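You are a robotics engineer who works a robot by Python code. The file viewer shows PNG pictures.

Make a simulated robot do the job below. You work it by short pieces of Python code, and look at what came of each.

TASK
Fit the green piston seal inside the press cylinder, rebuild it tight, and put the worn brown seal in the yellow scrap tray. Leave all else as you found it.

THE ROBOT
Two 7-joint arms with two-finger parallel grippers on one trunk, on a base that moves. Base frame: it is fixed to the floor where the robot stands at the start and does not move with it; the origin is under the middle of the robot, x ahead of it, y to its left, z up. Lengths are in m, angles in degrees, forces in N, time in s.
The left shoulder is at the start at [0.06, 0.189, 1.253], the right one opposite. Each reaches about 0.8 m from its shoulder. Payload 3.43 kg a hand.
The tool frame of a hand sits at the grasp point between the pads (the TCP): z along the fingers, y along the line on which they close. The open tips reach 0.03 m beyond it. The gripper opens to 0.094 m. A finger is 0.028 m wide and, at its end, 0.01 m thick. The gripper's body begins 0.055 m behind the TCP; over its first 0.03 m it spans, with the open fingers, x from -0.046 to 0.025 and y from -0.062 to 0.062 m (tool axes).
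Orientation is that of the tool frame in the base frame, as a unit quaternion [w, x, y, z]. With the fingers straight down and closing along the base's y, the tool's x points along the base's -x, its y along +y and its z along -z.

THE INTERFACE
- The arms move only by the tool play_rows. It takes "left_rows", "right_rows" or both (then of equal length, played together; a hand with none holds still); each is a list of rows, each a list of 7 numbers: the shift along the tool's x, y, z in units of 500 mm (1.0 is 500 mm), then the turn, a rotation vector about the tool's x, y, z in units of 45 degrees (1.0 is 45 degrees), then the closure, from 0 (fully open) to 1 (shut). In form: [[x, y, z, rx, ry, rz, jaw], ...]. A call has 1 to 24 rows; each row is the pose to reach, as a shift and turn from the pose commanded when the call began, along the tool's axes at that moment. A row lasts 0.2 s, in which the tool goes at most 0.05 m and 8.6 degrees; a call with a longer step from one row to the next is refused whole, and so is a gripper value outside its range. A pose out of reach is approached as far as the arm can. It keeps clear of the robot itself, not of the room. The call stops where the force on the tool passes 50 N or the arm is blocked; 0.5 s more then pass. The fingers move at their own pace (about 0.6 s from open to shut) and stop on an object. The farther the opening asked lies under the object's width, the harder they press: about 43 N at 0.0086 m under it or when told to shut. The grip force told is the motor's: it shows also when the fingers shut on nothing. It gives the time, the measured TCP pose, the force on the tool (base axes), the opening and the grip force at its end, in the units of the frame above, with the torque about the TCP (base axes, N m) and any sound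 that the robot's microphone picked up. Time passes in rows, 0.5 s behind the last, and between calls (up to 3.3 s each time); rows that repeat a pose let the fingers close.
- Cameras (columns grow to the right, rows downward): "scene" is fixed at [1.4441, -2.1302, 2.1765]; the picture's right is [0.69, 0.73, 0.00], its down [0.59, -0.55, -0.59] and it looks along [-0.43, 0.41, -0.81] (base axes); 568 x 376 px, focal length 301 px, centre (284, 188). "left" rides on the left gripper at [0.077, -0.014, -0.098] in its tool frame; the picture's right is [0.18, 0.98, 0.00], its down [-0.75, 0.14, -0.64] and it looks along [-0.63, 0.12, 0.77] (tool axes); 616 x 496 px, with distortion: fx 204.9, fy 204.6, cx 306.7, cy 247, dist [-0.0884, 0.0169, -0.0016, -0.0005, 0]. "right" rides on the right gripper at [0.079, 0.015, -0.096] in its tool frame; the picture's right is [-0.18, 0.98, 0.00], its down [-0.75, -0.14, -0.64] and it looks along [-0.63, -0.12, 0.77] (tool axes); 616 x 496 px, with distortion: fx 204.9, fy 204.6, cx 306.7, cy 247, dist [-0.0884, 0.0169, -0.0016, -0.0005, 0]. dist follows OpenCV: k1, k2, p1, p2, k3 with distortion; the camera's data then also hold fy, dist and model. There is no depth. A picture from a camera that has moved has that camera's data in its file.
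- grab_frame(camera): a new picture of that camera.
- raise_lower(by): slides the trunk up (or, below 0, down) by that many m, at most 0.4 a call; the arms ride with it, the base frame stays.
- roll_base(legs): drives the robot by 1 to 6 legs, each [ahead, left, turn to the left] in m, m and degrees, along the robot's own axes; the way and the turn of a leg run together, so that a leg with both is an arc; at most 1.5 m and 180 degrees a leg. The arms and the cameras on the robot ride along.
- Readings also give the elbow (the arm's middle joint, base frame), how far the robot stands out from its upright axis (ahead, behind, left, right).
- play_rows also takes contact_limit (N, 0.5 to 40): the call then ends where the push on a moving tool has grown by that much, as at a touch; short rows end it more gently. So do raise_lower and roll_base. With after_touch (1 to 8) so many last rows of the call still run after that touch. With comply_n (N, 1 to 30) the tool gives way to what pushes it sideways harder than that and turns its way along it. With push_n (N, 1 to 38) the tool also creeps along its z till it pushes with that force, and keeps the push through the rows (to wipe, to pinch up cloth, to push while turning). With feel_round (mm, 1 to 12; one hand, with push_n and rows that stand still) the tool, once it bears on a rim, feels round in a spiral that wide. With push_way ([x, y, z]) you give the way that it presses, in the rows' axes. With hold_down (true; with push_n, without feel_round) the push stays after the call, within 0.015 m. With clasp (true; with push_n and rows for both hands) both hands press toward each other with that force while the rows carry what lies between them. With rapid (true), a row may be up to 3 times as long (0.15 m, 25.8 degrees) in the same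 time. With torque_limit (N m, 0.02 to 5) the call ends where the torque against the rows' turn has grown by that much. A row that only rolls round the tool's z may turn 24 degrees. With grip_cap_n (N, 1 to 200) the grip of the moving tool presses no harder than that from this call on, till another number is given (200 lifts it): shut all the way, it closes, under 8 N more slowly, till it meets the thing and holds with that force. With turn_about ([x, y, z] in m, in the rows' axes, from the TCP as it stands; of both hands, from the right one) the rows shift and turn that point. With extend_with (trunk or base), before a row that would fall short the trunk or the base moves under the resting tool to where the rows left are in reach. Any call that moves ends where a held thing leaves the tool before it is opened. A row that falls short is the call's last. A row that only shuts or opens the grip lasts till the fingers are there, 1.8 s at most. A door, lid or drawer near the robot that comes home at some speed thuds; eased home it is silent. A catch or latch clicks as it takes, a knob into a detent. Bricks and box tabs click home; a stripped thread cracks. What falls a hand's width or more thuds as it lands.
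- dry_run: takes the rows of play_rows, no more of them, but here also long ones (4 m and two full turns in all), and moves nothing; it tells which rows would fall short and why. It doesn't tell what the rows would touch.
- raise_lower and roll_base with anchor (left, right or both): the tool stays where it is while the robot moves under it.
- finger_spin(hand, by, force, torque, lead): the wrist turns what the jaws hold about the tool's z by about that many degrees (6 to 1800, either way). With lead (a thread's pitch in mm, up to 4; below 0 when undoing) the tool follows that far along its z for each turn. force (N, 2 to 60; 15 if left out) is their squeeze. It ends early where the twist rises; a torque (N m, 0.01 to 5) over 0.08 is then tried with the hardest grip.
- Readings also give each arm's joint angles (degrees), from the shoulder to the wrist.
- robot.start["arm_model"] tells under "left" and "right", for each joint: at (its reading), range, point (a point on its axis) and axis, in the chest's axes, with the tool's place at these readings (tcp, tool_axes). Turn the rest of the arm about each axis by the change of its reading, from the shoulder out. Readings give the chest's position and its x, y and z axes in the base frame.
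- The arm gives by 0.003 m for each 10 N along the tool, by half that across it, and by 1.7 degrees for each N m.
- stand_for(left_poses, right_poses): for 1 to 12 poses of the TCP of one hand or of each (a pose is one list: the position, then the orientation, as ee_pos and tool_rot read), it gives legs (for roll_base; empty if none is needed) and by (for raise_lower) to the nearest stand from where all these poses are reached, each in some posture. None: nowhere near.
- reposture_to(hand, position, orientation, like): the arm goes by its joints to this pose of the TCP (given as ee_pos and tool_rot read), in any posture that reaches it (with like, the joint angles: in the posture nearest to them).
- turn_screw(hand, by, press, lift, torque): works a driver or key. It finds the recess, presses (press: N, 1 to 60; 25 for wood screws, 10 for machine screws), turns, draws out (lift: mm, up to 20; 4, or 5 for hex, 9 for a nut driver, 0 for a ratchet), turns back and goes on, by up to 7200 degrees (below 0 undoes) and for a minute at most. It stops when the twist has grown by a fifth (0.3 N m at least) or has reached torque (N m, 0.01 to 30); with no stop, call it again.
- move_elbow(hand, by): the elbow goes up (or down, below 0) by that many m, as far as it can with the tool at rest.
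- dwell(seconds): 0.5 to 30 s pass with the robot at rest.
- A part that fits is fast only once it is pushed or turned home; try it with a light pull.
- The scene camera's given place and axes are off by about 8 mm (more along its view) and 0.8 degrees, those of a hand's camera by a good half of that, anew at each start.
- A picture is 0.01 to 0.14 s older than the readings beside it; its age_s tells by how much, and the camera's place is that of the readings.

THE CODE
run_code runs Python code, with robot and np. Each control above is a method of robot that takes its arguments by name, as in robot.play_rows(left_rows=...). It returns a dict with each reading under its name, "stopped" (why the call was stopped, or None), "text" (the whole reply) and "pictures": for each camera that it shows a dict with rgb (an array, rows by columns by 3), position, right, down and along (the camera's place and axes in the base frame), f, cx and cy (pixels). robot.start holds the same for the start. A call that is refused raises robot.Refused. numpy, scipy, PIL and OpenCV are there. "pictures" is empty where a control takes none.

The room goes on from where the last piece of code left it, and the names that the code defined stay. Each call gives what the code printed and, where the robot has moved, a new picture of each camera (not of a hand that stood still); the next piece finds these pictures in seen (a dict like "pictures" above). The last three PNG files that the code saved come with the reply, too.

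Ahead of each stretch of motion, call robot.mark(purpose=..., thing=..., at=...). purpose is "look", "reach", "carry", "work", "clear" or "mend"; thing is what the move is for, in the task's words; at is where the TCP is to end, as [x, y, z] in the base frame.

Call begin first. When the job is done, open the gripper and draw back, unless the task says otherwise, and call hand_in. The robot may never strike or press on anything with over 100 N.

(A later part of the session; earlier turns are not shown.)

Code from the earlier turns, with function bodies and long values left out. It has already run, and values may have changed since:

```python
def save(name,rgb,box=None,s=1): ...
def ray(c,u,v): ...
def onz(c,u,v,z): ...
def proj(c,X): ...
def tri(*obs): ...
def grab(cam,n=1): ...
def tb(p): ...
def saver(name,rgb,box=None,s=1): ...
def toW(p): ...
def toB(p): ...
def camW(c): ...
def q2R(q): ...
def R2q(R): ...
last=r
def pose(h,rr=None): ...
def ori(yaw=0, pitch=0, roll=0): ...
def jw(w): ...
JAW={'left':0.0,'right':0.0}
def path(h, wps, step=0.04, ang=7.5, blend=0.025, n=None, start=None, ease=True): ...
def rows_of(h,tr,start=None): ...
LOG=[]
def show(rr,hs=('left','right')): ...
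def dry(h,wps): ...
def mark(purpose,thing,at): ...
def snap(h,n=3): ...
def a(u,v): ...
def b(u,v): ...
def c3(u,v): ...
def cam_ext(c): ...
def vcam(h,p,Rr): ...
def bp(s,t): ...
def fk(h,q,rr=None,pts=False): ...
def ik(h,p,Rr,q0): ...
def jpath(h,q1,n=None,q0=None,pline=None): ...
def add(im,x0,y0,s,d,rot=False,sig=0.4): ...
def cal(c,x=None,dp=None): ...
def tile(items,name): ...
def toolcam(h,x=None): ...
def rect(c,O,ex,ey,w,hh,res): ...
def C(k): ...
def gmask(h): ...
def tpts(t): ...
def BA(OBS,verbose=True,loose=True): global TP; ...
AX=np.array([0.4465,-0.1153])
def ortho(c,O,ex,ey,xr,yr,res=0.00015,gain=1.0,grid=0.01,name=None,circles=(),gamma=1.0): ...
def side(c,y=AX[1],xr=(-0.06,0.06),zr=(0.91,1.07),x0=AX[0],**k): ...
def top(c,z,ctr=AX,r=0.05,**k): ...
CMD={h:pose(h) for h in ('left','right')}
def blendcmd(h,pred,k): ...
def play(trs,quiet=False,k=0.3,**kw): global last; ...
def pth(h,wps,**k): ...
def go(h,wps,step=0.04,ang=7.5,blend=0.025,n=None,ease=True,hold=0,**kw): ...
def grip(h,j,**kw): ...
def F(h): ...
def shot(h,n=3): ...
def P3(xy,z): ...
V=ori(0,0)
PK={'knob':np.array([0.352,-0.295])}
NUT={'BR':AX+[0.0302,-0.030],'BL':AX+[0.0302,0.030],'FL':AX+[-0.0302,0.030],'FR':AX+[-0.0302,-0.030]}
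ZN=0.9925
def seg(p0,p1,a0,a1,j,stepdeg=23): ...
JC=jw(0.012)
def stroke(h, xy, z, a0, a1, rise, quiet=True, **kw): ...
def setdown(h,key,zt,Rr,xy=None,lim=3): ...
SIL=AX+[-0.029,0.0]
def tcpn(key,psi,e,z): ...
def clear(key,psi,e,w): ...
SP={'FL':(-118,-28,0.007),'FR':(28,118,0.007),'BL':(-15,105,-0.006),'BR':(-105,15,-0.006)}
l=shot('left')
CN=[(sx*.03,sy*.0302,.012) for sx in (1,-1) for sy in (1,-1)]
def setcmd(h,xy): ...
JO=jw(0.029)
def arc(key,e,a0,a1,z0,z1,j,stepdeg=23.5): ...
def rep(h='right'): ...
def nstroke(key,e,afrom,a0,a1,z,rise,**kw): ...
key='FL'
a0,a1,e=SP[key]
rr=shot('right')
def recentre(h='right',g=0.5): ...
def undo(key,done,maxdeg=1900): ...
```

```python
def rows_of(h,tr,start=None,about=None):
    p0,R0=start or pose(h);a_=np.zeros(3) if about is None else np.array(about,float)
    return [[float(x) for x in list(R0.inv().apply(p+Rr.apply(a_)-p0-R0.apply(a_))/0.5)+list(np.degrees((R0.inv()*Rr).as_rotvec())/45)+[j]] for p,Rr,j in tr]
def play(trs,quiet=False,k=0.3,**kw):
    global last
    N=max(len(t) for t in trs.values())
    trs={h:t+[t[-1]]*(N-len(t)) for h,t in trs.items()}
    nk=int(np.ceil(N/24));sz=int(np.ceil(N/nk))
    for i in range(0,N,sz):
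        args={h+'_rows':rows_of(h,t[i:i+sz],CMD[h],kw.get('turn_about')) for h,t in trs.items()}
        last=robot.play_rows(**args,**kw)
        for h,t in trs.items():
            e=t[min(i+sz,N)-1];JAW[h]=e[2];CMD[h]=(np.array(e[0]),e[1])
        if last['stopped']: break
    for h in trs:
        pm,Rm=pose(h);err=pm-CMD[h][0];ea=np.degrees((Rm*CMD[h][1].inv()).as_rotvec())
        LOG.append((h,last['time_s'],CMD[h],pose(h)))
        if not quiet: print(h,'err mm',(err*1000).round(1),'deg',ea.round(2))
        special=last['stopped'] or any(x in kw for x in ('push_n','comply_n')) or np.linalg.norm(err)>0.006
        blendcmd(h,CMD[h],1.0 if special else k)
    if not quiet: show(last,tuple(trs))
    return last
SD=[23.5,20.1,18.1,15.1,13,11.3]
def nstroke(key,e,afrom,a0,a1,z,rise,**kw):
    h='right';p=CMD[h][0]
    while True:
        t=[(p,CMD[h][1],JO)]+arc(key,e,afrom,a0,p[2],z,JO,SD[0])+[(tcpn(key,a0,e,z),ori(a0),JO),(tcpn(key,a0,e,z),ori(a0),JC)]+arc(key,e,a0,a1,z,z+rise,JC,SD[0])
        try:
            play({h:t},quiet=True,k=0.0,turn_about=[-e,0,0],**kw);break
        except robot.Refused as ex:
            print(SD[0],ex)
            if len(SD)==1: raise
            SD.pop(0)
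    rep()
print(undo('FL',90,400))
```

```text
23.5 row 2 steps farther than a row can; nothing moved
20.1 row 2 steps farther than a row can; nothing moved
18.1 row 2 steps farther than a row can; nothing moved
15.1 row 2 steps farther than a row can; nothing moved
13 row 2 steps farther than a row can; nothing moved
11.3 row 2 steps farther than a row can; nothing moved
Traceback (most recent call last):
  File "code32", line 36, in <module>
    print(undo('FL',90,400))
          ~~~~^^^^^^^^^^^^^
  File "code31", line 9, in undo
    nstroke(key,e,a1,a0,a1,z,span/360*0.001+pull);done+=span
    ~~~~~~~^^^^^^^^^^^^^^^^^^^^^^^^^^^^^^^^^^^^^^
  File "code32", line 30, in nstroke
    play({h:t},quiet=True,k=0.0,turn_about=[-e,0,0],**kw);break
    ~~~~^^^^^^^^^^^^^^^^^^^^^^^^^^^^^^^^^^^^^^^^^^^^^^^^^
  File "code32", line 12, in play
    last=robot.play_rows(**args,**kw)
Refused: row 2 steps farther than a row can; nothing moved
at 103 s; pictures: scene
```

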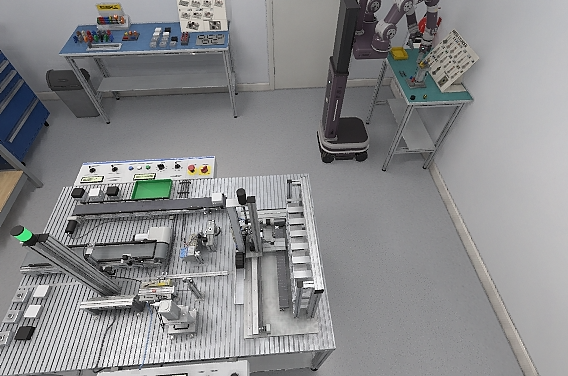

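```python
recentre(g=-1.0)
MODES=[(18.1,False),(15.1,False),(18.1,True)]
def nstroke(key,e,afrom,a0,a1,z,rise,**kw):
    h='right';p=tcpn(key,afrom,e,CMD[h][0][2])
    while True:
        sd,rp=MODES[0]
        t=[(p,ori(afrom),JO)]+arc(key,e,afrom,a0,p[2],z,JO,sd)+[(tcpn(key,a0,e,z),ori(a0),JO),(tcpn(key,a0,e,z),ori(a0),JC)]+arc(key,e,a0,a1,z,z+rise,JC,sd)
        try:
            play({h:t},quiet=True,k=0.0,**(dict(rapid=True) if rp else {}),**kw);break
        except robot.Refused as ex:
            print(MODES[0],ex)
            if len(MODES)==1: raise
            MODES.pop(0)
    rep()
print(undo('FL',90,350))
```

```text
(18.1, False) row 2 steps farther than a row can; nothing moved
t 107.5 zc 0.9930 e [0.  0.2 1. ] F [ 2.4 -1.5  2.1] Tz -0.04 w 0.0228  []
t 111.7 zc 0.9932 e [ 1.7 -1.3 -0.3] F [ 4.8  0.2 -3.4] Tz -0.03 w 0.0228  []
t 116.8 zc 0.9935 e [ 1.6 -0.2  0.4] F [ 1.7 -1.2  1.6] Tz -0.04 w 0.0228  []
(360, False)
at 117 s; pictures: scene
```

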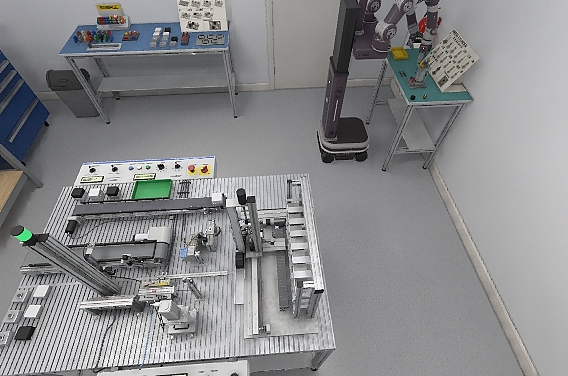

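```python
def recentre(h='right',g=0.25):
    f=F(h);CMD[h]=(CMD[h][0]-g*0.00015*np.array([f[0],f[1],0]),CMD[h][1])
print(undo('FL',360))
l=shot('left');side(l,y=NUT['FL'][1],name='b.png',gain=1.4);
```

```text
t 120.8 zc 0.9938 e [ 1.5 -0.2 -0.1] F [ 5.4  0.5 -1. ] Tz -0.04 w 0.0226  []
t 125.5 zc 0.9940 e [-0.3 -0.4 -0.5] F [ 1.5  0.9 -0.5] Tz -0.01 w 0.0226  []
t 129.8 zc 0.9942 e [ 2.8 -0.5  0.4] F [ 1.7  0.4 -0.5] Tz 0.01 w 0.0225  []
t 134.0 zc 0.9945 e [-1.   0.5 -0.2] F [0.5 1.3 3.3] Tz -0.02 w 0.0225  []
t 138.1 zc 0.9948 e [-1.   0.5 -1. ] F [2.3 1.  0.2] Tz -0.01 w 0.0223  []
t 142.3 zc 0.9950 e [-0.5  0.2 -0.5] F [ 2.4 -2.4  0.4] Tz -0.02 w 0.0223  []
t 147.0 zc 0.9952 e [ 1.  -0.2 -0.1] F [-1.1  0.4  1.6] Tz -0.01 w 0.0223  []
t 151.2 zc 0.9955 e [0.5 0.7 0.5] F [ 1.2  1.3 -0.1] Tz -0.02 w 0.0223  []
t 155.4 zc 0.9958 e [ 1.   1.6 -0.6] F [-0.  -2.1  0.4] Tz -0.01 w 0.0222  []
t 159.5 zc 0.9960 e [ 1.5 -0.8 -0.5] F [ 2.  -1.9  0. ] Tz -0.05 w 0.0222  []
t 163.7 zc 0.9962 e [ 0.4  0.8 -2. ] F [-3.1  1.  -0.5] Tz -0.03 w 0.0222  []
t 167.6 zc 0.9985 e [ 0.6 -0.4 -0.7] F [ 0.3  0.9 -0.3] Tz 0.02 w 0.0222  []
(1440, True)
at 168 s; pictures: scene, right, b.png
```

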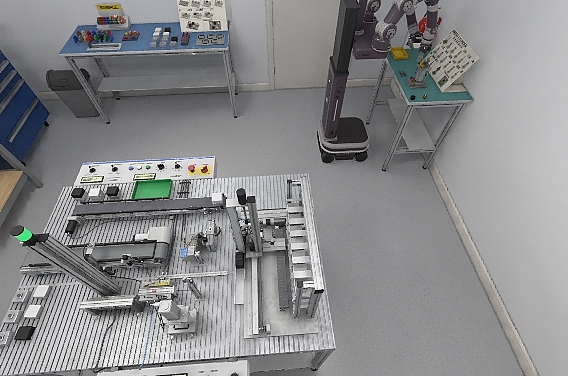

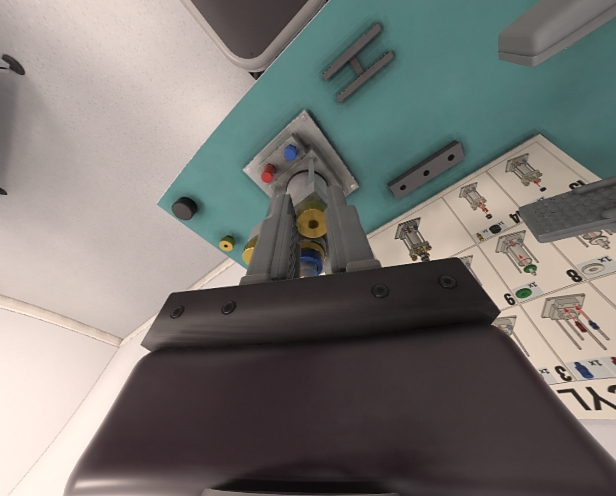

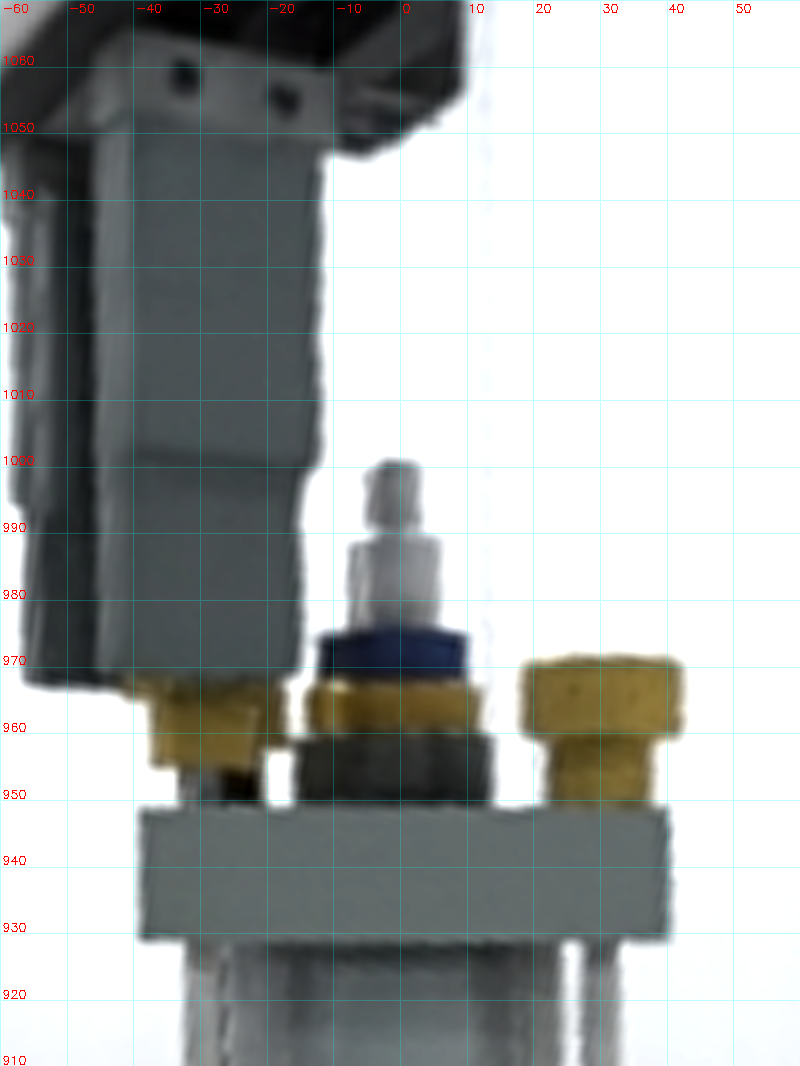

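```python
PK['FL']=np.array([0.39,-0.24]);PK['FR']=np.array([0.39,-0.295])
mark('carry','near left nut of the press cylinder',P3(PK['FL'],0.842))
go('right',[(CMD['right'][0]+[0,0,0.014],None)],step=0.007,ease=False,contact_limit=6,k=0.0,quiet=True);rep()
if not last['stopped']:
    go('right',[(CMD['right'][0]+[0,0,0.025],None),([0.392,-0.16,1.035],V),(P3(PK['FL'],1.0),V),(P3(PK['FL'],0.848),V)],blend=0.03,k=0.2)
    setdown('right','FL',0.842,V)
    mark('clear','near left nut of the press cylinder',P3(PK['FL'],0.88))
    grip('right',jw(0.034),quiet=True,k=0.1)
    rr=shot('right');save('b.png',rr['rgb'],(240,100,420,260),4)
    key='FR';a0,a1,e=SP[key]
    mark('reach','near right nut of the press cylinder',tcpn(key,a0,e,ZN))
    go('right',[(P3(PK['FL'],1.03),ori(15)),(tcpn(key,a0,e,1.035),ori(a0),jw(0.03)),(tcpn(key,a0,e,1.012),ori(a0),jw(0.03))],blend=0.03,k=0.2)
    rr=shot('right');top(rr,0.9715,name='a.png',res=0.00012,circles=CN);
```

```text
t 168.7 zc 1.0125 e [-0.1  0.9 -0.6] F [ 0.3  0.5 -0.9] Tz -0.01 w 0.0222  []
right err mm [ 1.4 -0.6 -0.1] deg [ 0.06 -0.15  0.  ]
t 172.3 stopped: None
right p [ 0.3914 -0.2406  0.8479] z [ 0.0027  0.001  -1.    ] y [-0.     1.     0.001] F [0.4 0.6 0. ] T [ 0.    0.03 -0.01] w 0.0222 gf 43.1 q [9.1, 47.0, 45.1, 82.4, 1.7, 5.2, -10.7]
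  >> right joints allow a turn about the tool's z of: [340.0, -320.0]
down [ 0.3921 -0.2402  0.8426] [ 0.1  0.9 -0.5] stopped in row 4 (right hand): the force on the tool changed by as much as was asked; the commanded pose now lies on the row's line, as far along as the tool got
right err mm [ 0.9 -1.2 -0.4] deg [-0.07  0.25 -0.08]
t 176.6 stopped: None
right p [ 0.411  -0.1498  1.0116] z [-0.0043 -0.0012 -1.    ] y [-0.4682  0.8836  0.001 ] F [ 0.4 -0.2  0.3] T [0.   0.01 0.  ] w 0.0299 gf 0.1 q [-6.3, 21.3, 37.4, 97.7, 0.1, 23.6, -21.9]
  >> right joints allow a turn about the tool's z of: [190.0, -150.0]
at 177 s; pictures: scene, right, b.png, a.png
```

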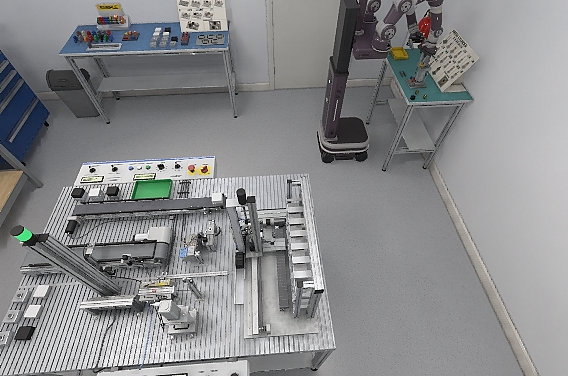

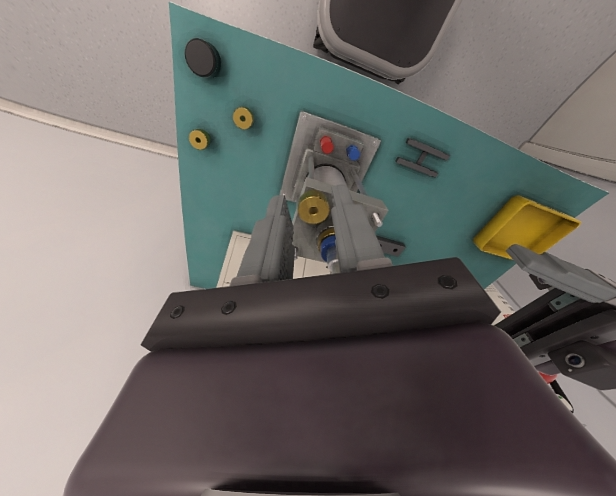

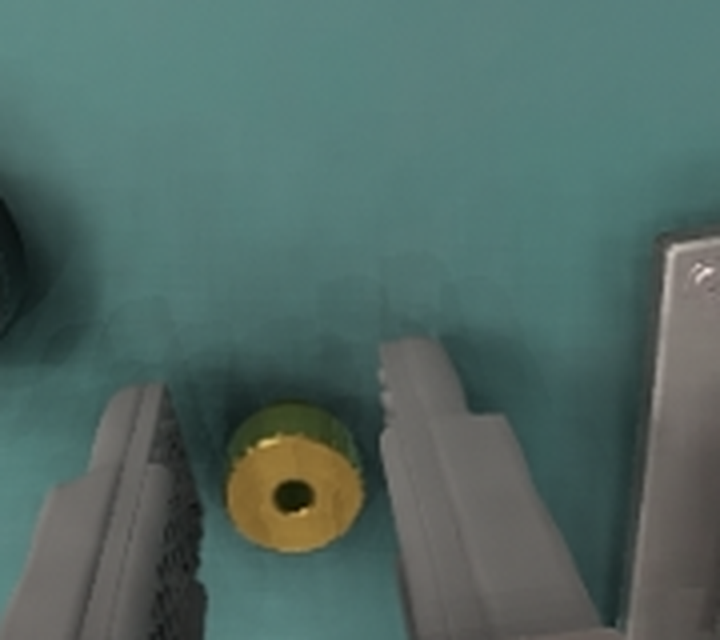

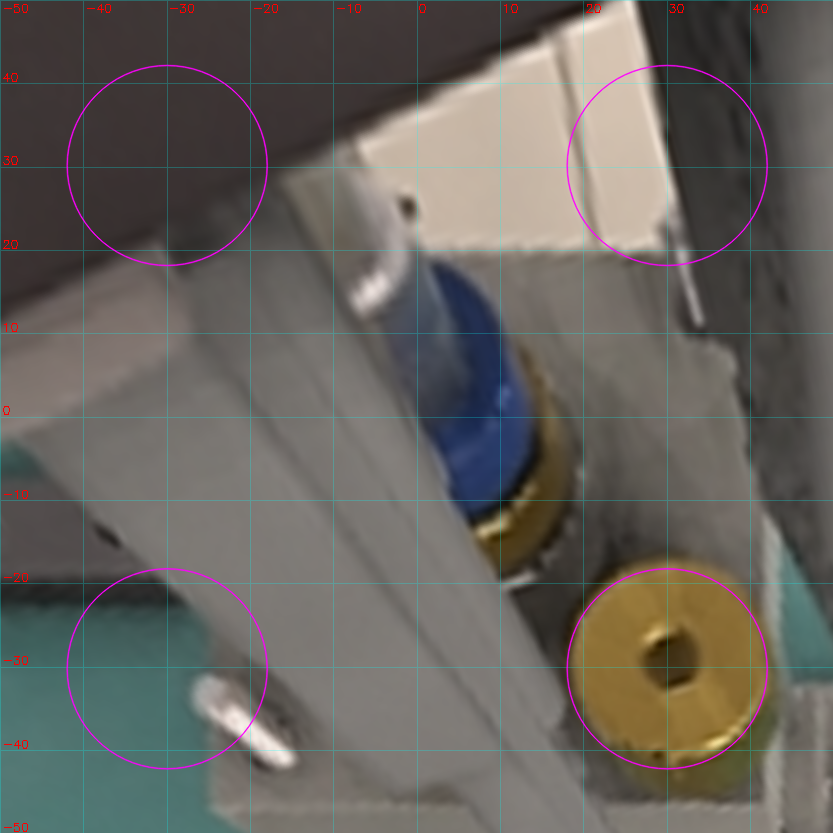

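```python
def start_undo(key,name):
    a0,a1,e=SP[key]
    go('right',[(tcpn(key,a0,e,ZN),ori(a0),JO)],step=0.01,k=0.0,contact_limit=6,quiet=True);rep()
    if last['stopped']: return
    mark('work',name,tcpn(key,a1,e,ZN+0.004))
    grip('right',JC,k=0.0,quiet=True);rep()
    play({'right':arc(key,e,a0,a1,ZN,ZN+0.0003,JC,12)},quiet=True,k=0.0,torque_limit=1.2);rep()
    if last['stopped']: return
    return undo(key,a1-a0)
setcmd('right',[0.4100,-0.1491])
print(start_undo('FR','near right nut of the press cylinder'))
l=shot('left');side(l,y=NUT['FR'][1],name='b.png',gain=1.4);
```

```text
t 177.9 zc 0.9925 e [ 1.  -0.2  1. ] F [-0.4  0.5  0.2] Tz -0.02 w 0.0292  []
t 178.5 zc 0.9925 e [ 1.5 -0.1  1.2] F [-2.  -0.1 -0.7] Tz -0.02 w 0.0232  []
t 180.5 zc 0.9928 e [0.9 0.5 1.8] F [-2.4 -1.6  3.1] Tz -0.02 w 0.0232  []
t 185.1 zc 0.9930 e [0.9 0.8 0.5] F [-2.  -2.   0.7] Tz -0.02 w 0.0232  []
t 189.0 zc 0.9932 e [0.6 0.8 0.5] F [-2.  -0.5  2.8] Tz 0.02 w 0.0226  []
t 193.2 zc 0.9935 e [0.4 1.1 0.1] F [-1.   2.8  0. ] Tz 0.0 w 0.0225  []
t 197.5 zc 0.9938 e [0.5 0.9 0.5] F [-1.3  0.   2.2] Tz 0.01 w 0.0224  []
t 201.9 zc 0.9940 e [0.5 1.1 0.1] F [-2.9 -0.9 -0.3] Tz -0.02 w 0.0224  []
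t 206.1 zc 0.9942 e [0.4 1.  1. ] F [-0.7  0.6 -0.1] Tz -0.04 w 0.0224  []
t 210.0 zc 0.9945 e [-0.6  2.2 -2. ] F [-2.3  0.1  0.3] Tz -0.03 w 0.0224  []
t 214.1 zc 0.9948 e [-0.3  1.8 -2.6] F [-3.5  0.1  0. ] Tz 0.0 w 0.0224  []
t 218.3 zc 0.9950 e [-0.4  1.7 -2. ] F [ 1.8 -4.4  0.2] Tz -0.03 w 0.0224  []
t 222.9 zc 0.9952 e [ 1.2 -0.4 -1.1] F [-0.6 -1.9 -0.1] Tz -0.01 w 0.0225  []
t 227.0 zc 0.9955 e [ 1.3 -0.3  0.7] F [ 0.6 -2.9  2.1] Tz 0.05 w 0.0225  []
t 231.1 zc 0.9958 e [ 1.4 -0.4 -0.4] F [ 0.9 -2.8  0.7] Tz -0.04 w 0.0225  []
t 235.1 zc 0.9960 e [ 0.5 -0.7  0.9] F [ 0.1 -2.3  2.7] Tz 0.0 w 0.0225  []
t 239.2 zc 0.9962 e [ 1.7  1.1 -0.2] F [ 1.9 -3.2 -0.5] Tz 0.0 w 0.0225  []
t 243.9 zc 0.9985 e [ 0.4 -0.5 -1.3] F [-1.  -1.8 -0.5] Tz -0.01 w 0.0225  []
(1440, True)
at 244 s; pictures: scene, right, b.png
```

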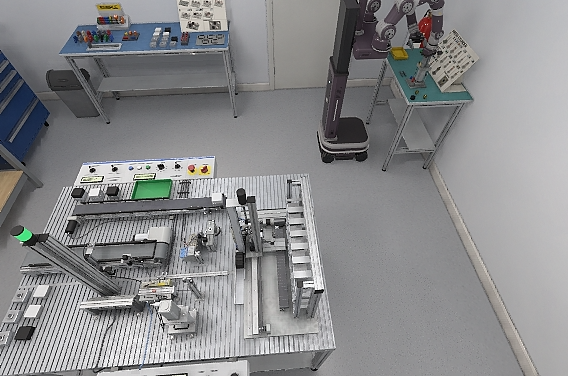

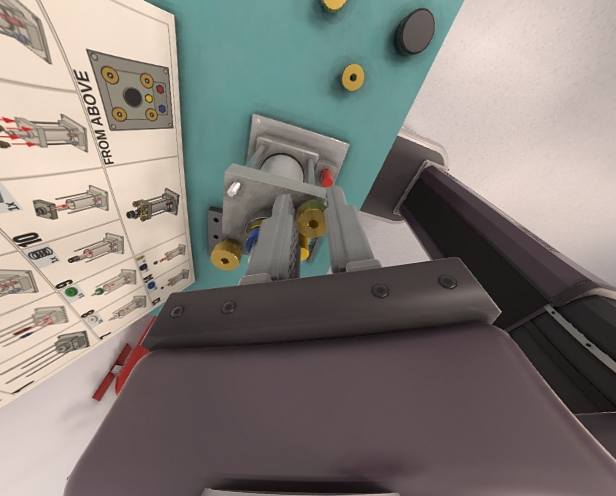

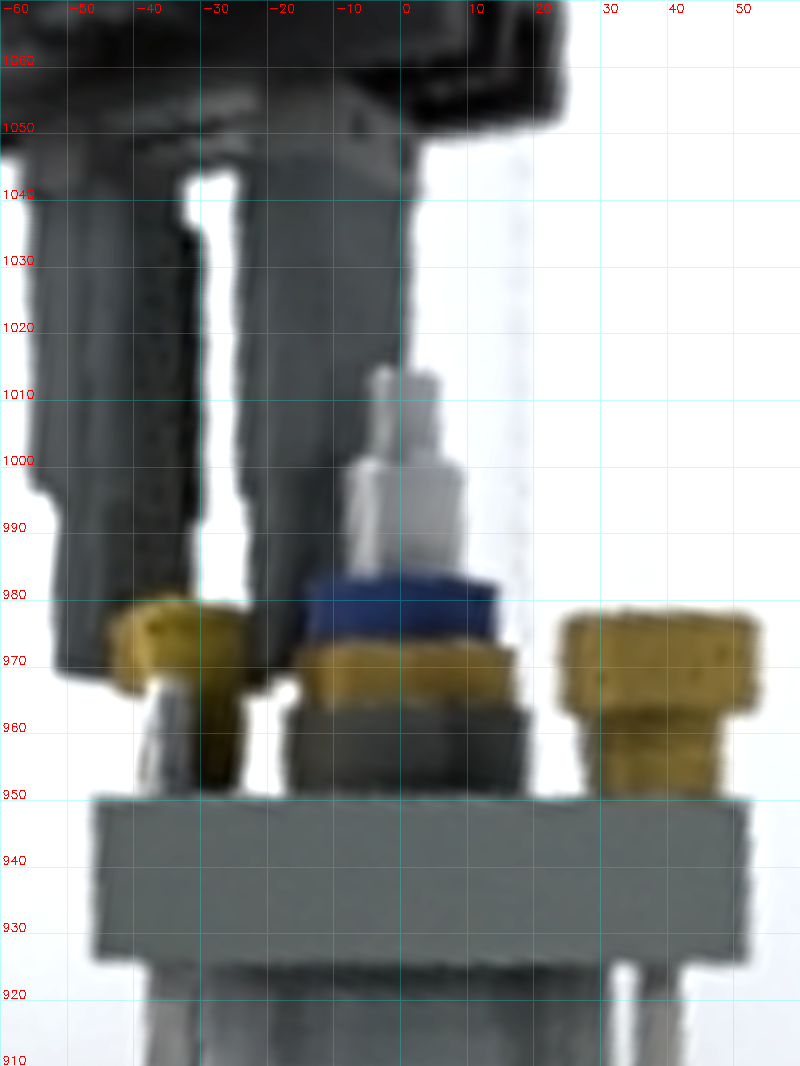

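```python
mark('carry','near right nut of the press cylinder',P3(PK['FR'],0.842))
go('right',[(CMD['right'][0]+[0,0,0.014],None)],step=0.007,ease=False,contact_limit=6,k=0.0,quiet=True);rep()
if not last['stopped']:
    go('right',[(CMD['right'][0]+[0,0,0.012],None),([0.395,-0.24,1.02],ori(75)),(P3(PK['FR'],0.90),ori(5)),(P3(PK['FR'],0.848),V)],blend=0.03,k=0.2,ang=8)
    setdown('right','FR',0.842,V)
    mark('clear','near right nut of the press cylinder',P3(PK['FR'],0.88))
    grip('right',jw(0.034),quiet=True,k=0.1)
    rr=shot('right');save('b.png',rr['rgb'],(240,100,420,260),4)
    key='BL';a0,a1,e=SP[key]
    mark('reach','far left nut of the press cylinder',tcpn(key,a0,e,ZN))
    go('right',[(P3(PK['FR'],0.90),V),([0.44,-0.22,1.052],ori(-5)),(tcpn(key,a0,e,1.052),ori(a0),jw(0.03)),(tcpn(key,a0,e,1.012),ori(a0),jw(0.03))],blend=0.03,k=0.2)
    rr=shot('right');top(rr,0.9715,name='a.png',res=0.00012,circles=CN);
```

```text
t 244.9 zc 1.0125 e [ 2.   0.9 -1.2] F [-0.2 -0.1 -1. ] Tz -0.04 w 0.0225  []
right err mm [ 1.1 -2.8 -0.1] deg [-0.21  0.1  -0.1 ]
t 248.7 stopped: None
right p [ 0.3911 -0.2978  0.8479] z [-0.0017 -0.0036 -1.    ] y [ 0.0018  1.     -0.0036] F [-0.4 -0.2 -0.8] T [-0.04  0.   -0.01] w 0.0225 gf 43.1 q [17.9, 49.1, 42.0, 81.4, -1.8, 7.4, -16.2]
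  >> right joints allow a turn about the tool's z of: [190.0, -150.0]
down [ 0.3916 -0.2953  0.8433] [ 0.9 -1.1  0.1] stopped in row 4 (right hand): the force on the tool changed by as much as was asked; the commanded pose now lies on the row's line, as far along as the tool got
right err mm [ 0.8  0.9 -1. ] deg [-0.06 -0.1   0.27]
t 254.0 stopped: None
right p [ 0.4832 -0.0859  1.011 ] z [ 0.0017 -0.0011 -1.    ] y [ 0.2543  0.9671 -0.0006] F [ 0.6  0.7 -0.7] T [-0.   -0.01  0.  ] w 0.0297 gf 0.0 q [-13.7, 35.6, 28.2, 81.3, -0.3, 34.8, 28.7]
  >> right joints allow a turn about the tool's z of: [140.0, -200.0]
at 254 s; pictures: scene, right, b.png, a.png
```

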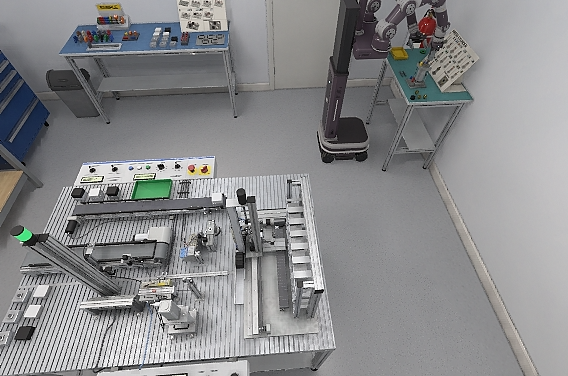

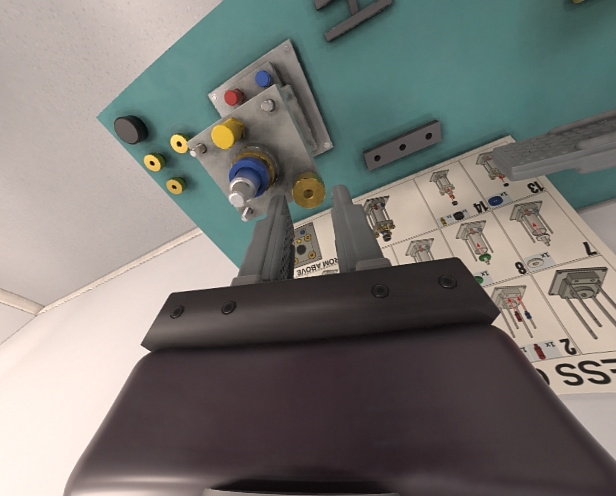

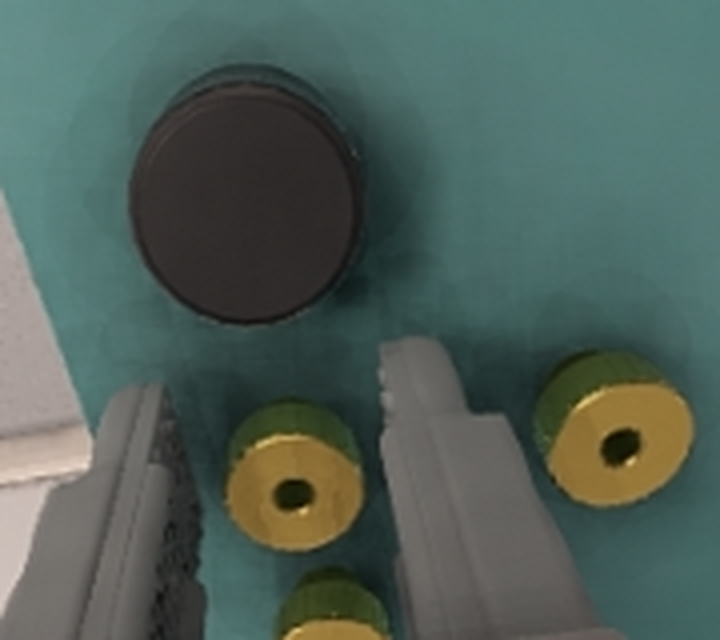

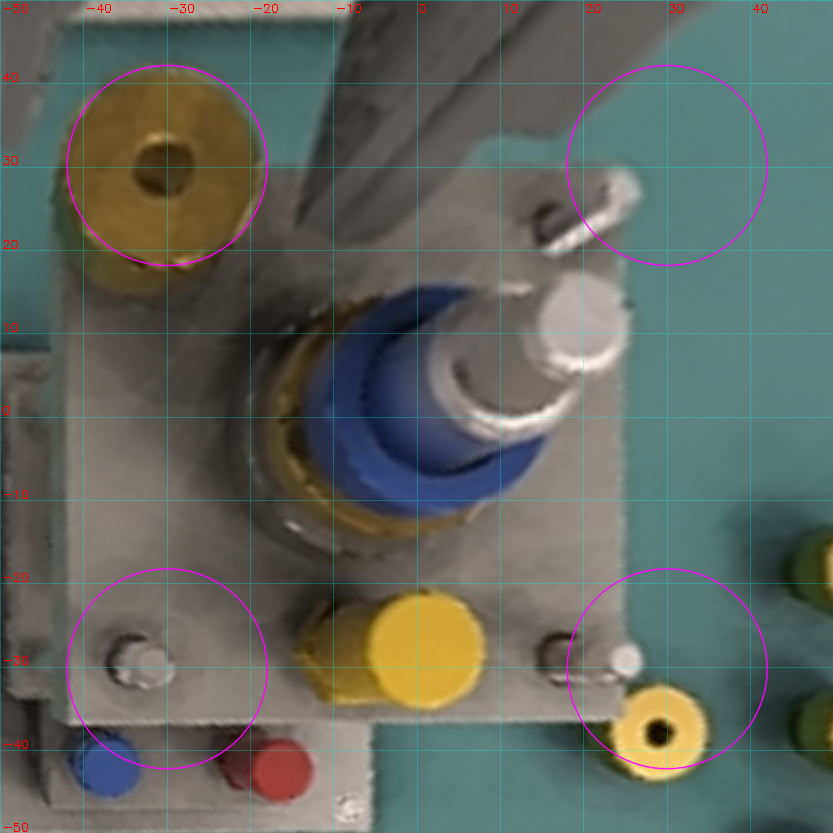

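```python
setcmd('right',[0.4833,-0.0864])
MODES=[(18.1,False),(15.1,False)]
print(start_undo('BL','far left nut of the press cylinder'))
l=shot('left');side(l,y=NUT['BL'][1],name='b.png',gain=1.4);
```

```text
t 255.2 zc 0.9925 e [-0.7 -0.3 -0.3] F [0.  0.  0.2] Tz -0.03 w 0.0297  []
t 255.8 zc 0.9925 e [0.6 0.4 0.9] F [-0.7  1.3 -0.6] Tz -0.03 w 0.0225  []
t 258.2 zc 0.9928 e [-0.5  0.1 -0.3] F [-0.8  3.9  1.9] Tz -0.03 w 0.0225  []
t 262.9 zc 0.9932 e [ 0.5  0.1 -0.3] F [ 1.   3.  -0.2] Tz -0.01 w 0.0225  []
t 267.4 zc 0.9935 e [ 0.8 -0.9 -0. ] F [ 1.7  1.2 -0.5] Tz -0.03 w 0.0225  []
t 272.0 zc 0.9938 e [ 0.3 -0.1  1.1] F [ 0.6 -1.8  2. ] Tz -0.04 w 0.0225  []
t 276.5 zc 0.9942 e [-0.1  0.1 -0.6] F [0.1 3.5 2.1] Tz -0.03 w 0.0225  []
t 281.3 zc 0.9945 e [-0.1  0.  -1. ] F [ 0.5  3.8 -0.8] Tz 0.02 w 0.0225  []
t 285.8 zc 0.9948 e [0.3 0.7 0.5] F [1.3 0.7 0.4] Tz 0.01 w 0.0225  []
t 290.3 zc 0.9952 e [0.2 1.  0.4] F [2.8 0.8 2.5] Tz 0.02 w 0.0225  []
t 294.8 zc 0.9955 e [0.3 0.5 0.3] F [0.4 1.  3. ] Tz -0.03 w 0.0225  []
t 299.3 zc 0.9958 e [-0.1 -0.6 -1.3] F [ 2.4  0.9 -0.7] Tz -0.02 w 0.0225  []
t 304.5 zc 0.9962 e [-0.2 -0.2 -1.8] F [-2.7  2.4 -2.1] Tz -0.02 w 0.0225  []
t 309.6 zc 0.9985 e [ 0.8  0.9 -2.1] F [-2.9  2.7 -5. ] Tz -0.04 w 0.0225  []
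t 315.5 zc 0.9988 e [-0.   1.7  0.3] F [0.1 1.  0.8] Tz -0.01 w 0.0225  []
(1560, True)
at 316 s; pictures: scene, right, b.png
```

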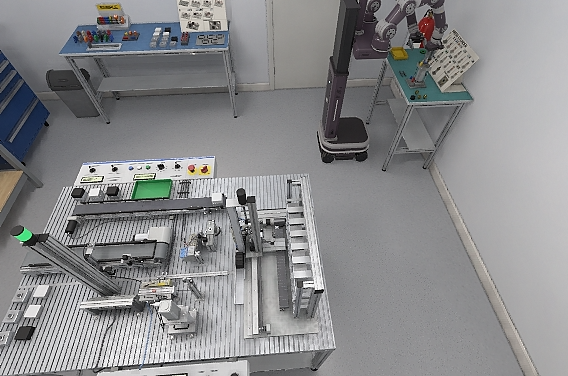

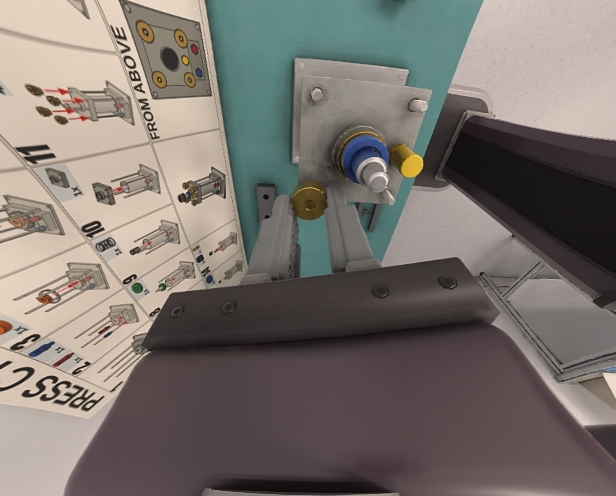

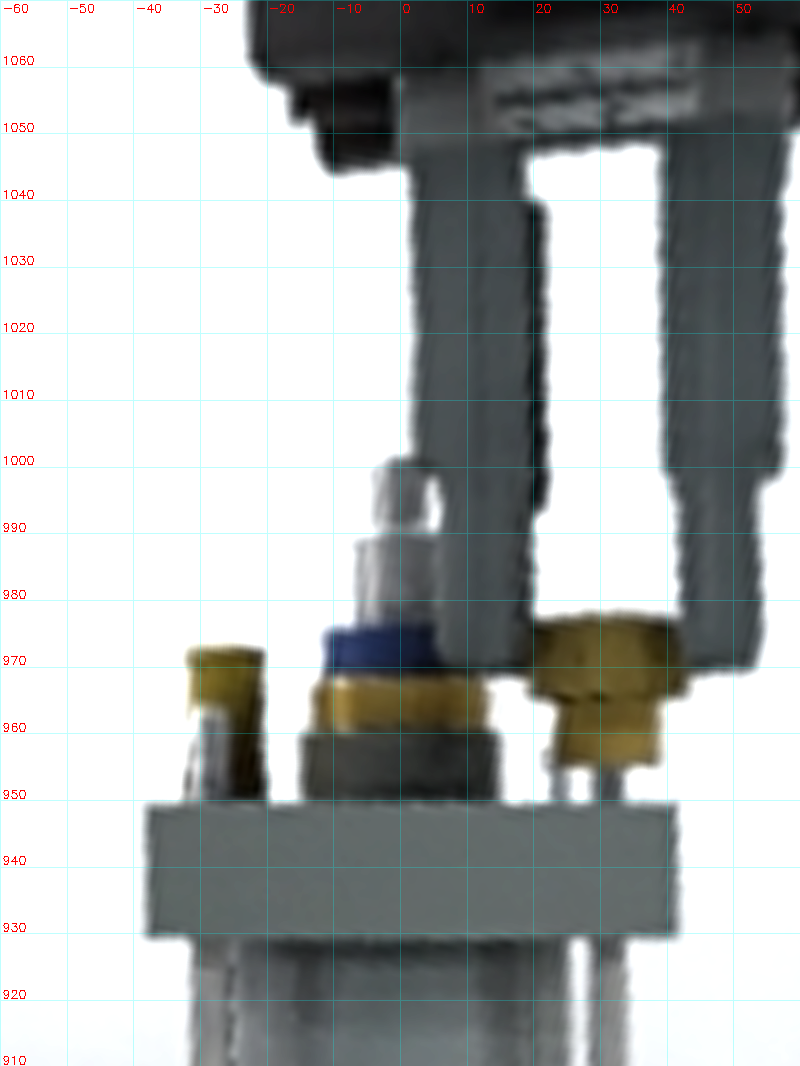

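```python
PK['BL']=np.array([0.446,-0.24])
mark('carry','far left nut of the press cylinder',P3(PK['BL'],0.842))
go('right',[(CMD['right'][0]+[0,0,0.014],None)],step=0.007,ease=False,contact_limit=6,k=0.0,quiet=True);rep()
if not last['stopped']:
    go('right',[(CMD['right'][0]+[0.004,0,0.03],None),([0.475,-0.235,1.04],ori(50)),(P3(PK['BL'],0.92),V),(P3(PK['BL'],0.848),V)],blend=0.03,k=0.2,ang=8)
    setdown('right','BL',0.842,V)
    mark('clear','far left nut of the press cylinder',P3(PK['BL'],0.88))
    grip('right',jw(0.034),quiet=True,k=0.1)
    rr=shot('right');save('b.png',rr['rgb'],(240,100,420,260),4)
    mark('reach','end cap of the press cylinder',P3(AX,0.965))
    go('right',[(P3(PK['BL'],0.90),V),([0.446,-0.235,1.05],V,jw(0.06)),(P3(AX,1.052),V,0.0),(P3(AX,0.99),V,0.0)],blend=0.03,k=0.2)
    rr=shot('right');top(rr,0.9495,name='a.png',res=0.00015,r=0.065,circles=[(sx*.03,sy*.0302,.003) for sx in (1,-1) for sy in (1,-1)]);
```

```text
t 316.4 zc 1.0128 e [-0.   0.3 -0.9] F [ 0.1 -0.3 -0.8] Tz 0.0 w 0.0225  []
right err mm [-0.2  0.7 -1.5] deg [ 0.11 -0.3   0.05]
t 320.3 stopped: None
right p [ 0.4458 -0.2393  0.8465] z [ 0.0053  0.0019 -1.    ] y [-0.0009  1.      0.0019] F [-1.   0.2 -0.1] T [ 0.03 -0.04  0.02] w 0.0225 gf 43.2 q [7.5, 53.4, 38.8, 73.2, 0.6, 14.3, -8.2]
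  >> right joints allow a turn about the tool's z of: [180.0, -160.0]
down [ 0.4459 -0.2391  0.8435] [ 0.7 -0.4 -0.4] stopped in row 3 (right hand): the force on the tool changed by as much as was asked; the commanded pose now lies on the row's line, as far along as the tool got
right err mm [ 0.5  0.3 -1.5] deg [ 0.06 -0.15  0.  ]
t 325.0 stopped: None
right p [ 0.447  -0.115   0.9885] z [ 0.0027  0.001  -1.    ] y [-0.     1.     0.001] F [-0.2 -0.3  0.2] T [-0.03  0.03 -0.06] w 0.0937 gf 0.0 q [-10.8, 30.4, 35.4, 87.5, 0.2, 26.4, 10.4]
  >> right joints allow a turn about the tool's z of: [160.0, -180.0]
at 325 s; pictures: scene, right, b.png, a.png
```

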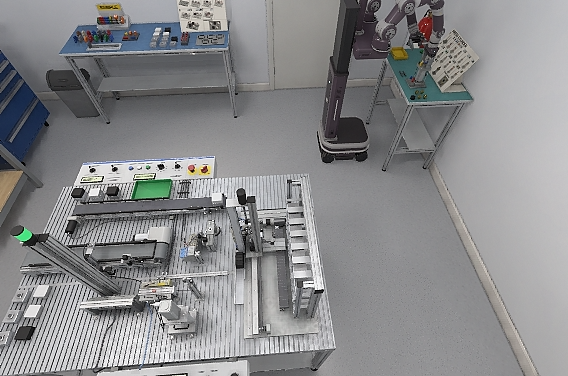

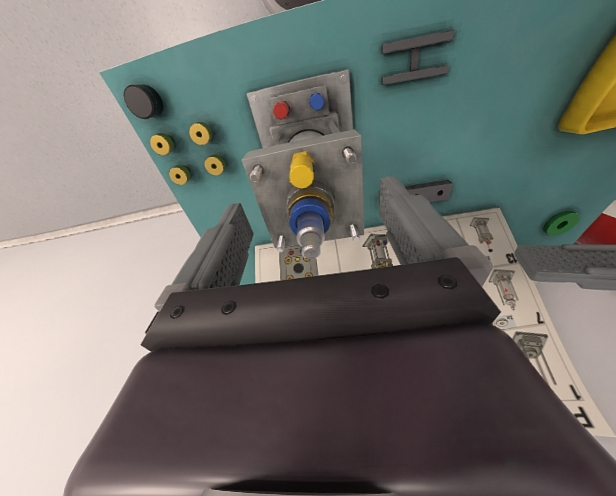

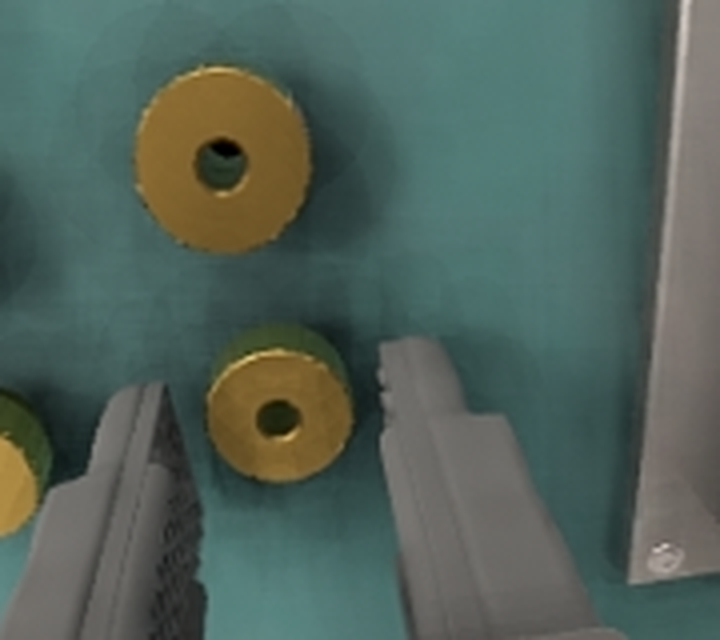

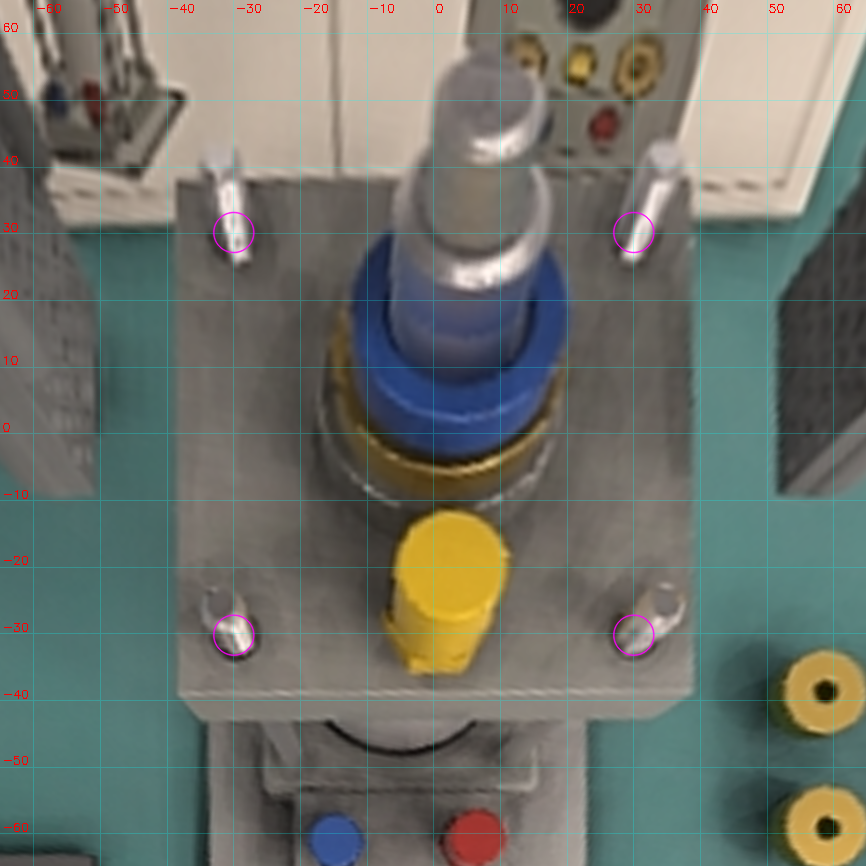

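```python
ZC=0.965
go('right',[(P3(AX,ZC),V)],step=0.012,k=0.1,contact_limit=6,quiet=True);rep()
grip('right',jw(0.06),k=0.0)
rr=shot('right');CAP0=dict(cmd=CMD['right'],img=rr)
mark('carry','end cap of the press cylinder',P3(AX,1.065))
go('right',[(P3(AX,ZC+0.04),V)],step=0.005,ease=False,k=0.0,contact_limit=18)
l=shot('left');side(l,name='b.png',gain=1.4,zr=(0.9,1.06));
```

```text
t 326.4 zc 0.9650 e [-1.1  0.7 -0.1] F [ 1.2 -1.   0.2] Tz 0.01 w 0.0937  []
right err mm [-1.2  0.4  0.2] deg [ 0.14 -0.18  0.26]
t 327.0 stopped: None
right p [ 0.4452 -0.1148  0.9652] z [ 0.0035  0.0028 -1.    ] y [-0.0045  1.      0.0028] F [-0.4 -0.8  0. ] T [0.01 0.02 0.09] w 0.0774 gf 43.1 q [-10.8, 33.7, 36.6, 85.8, 0.3, 23.7, 10.3]
  >> right joints allow a turn about the tool's z of: [160.0, -180.0]
right err mm [-0.1  0.2  1. ] deg [ 0.26 -0.25  0.  ]
t 329.2 stopped: None
right p [ 0.4464 -0.1151  1.006 ] z [ 0.0043  0.0046 -1.    ] y [-0.0001  1.      0.0046] F [-0.   0.8 -4.6] T [-0.02 -0.01  0.03] w 0.0774 gf 43.0 q [-10.8, 28.1, 34.7, 88.7, 0.2, 28.2, 10.4]
  >> right joints allow a turn about the tool's z of: [160.0, -180.0]
at 329 s; pictures: scene, right, b.png
```

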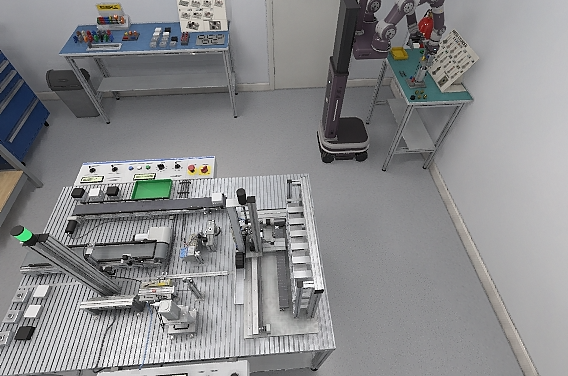

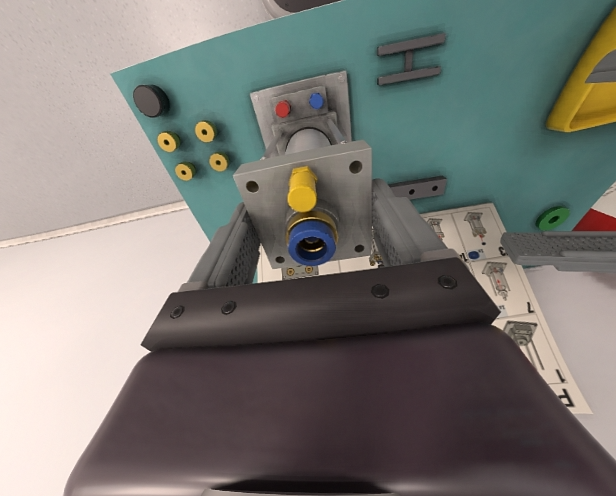

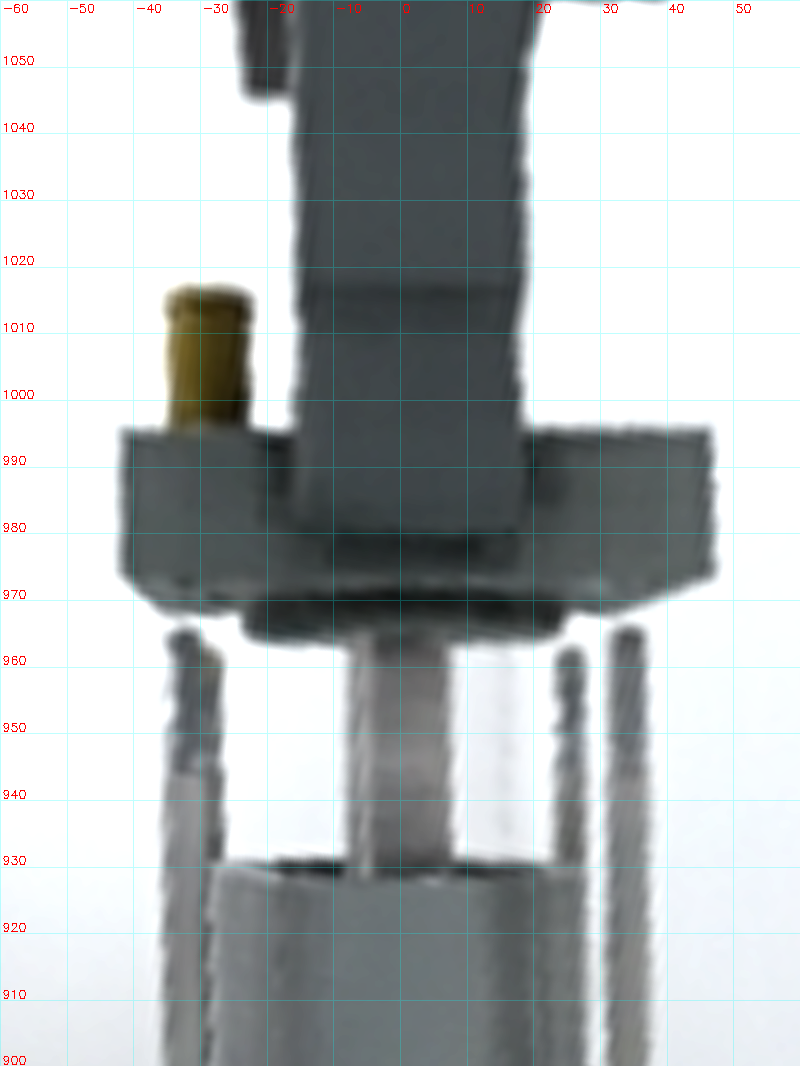

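```python
PK['cap']=np.array([0.525,-0.265])
mark('carry','end cap of the press cylinder',P3(PK['cap'],0.839))
go('right',[(P3(AX,1.06),V)],step=0.012,ease=False,k=0.1,contact_limit=10,quiet=True);rep()
l=shot('left');side(l,name='b.png',gain=1.4,zr=(0.9,1.06));
if not last['stopped']:
    go('right',[(P3(AX,1.07),V),([0.51,-0.24,1.06],V),(P3(PK['cap'],0.93),V),(P3(PK['cap'],0.846),V)],blend=0.04,k=0.2,step=0.035)
    setdown('right','cap',0.839,V,lim=5)
```

```text
t 331.8 zc 1.0601 e [ 0.1 -0.2  0.7] F [ 0.7  0.2 -4.3] Tz -0.03 w 0.0774  []
right err mm [1.8 0.3 0.1] deg [ 0.26 -0.25  0.  ]
t 334.8 stopped: None
right p [ 0.5268 -0.2647  0.8461] z [ 0.0043  0.0046 -1.    ] y [-0.0001  1.      0.0046] F [ 0.1 -0.8 -3.9] T [0.   0.   0.01] w 0.0774 gf 42.5 q [9.4, 67.2, 26.3, 55.9, 0.4, 30.2, -9.9]
  >> right joints allow a turn about the tool's z of: [180.0, -160.0]
down [ 0.5257 -0.2652  0.8413] [-0.3  0.  -3. ] stopped in row 5 (right hand): the force on the tool changed by as much as was asked; the commanded pose now lies on the row's line, as far along as the tool got
at 336 s; pictures: scene, right, b.png
```

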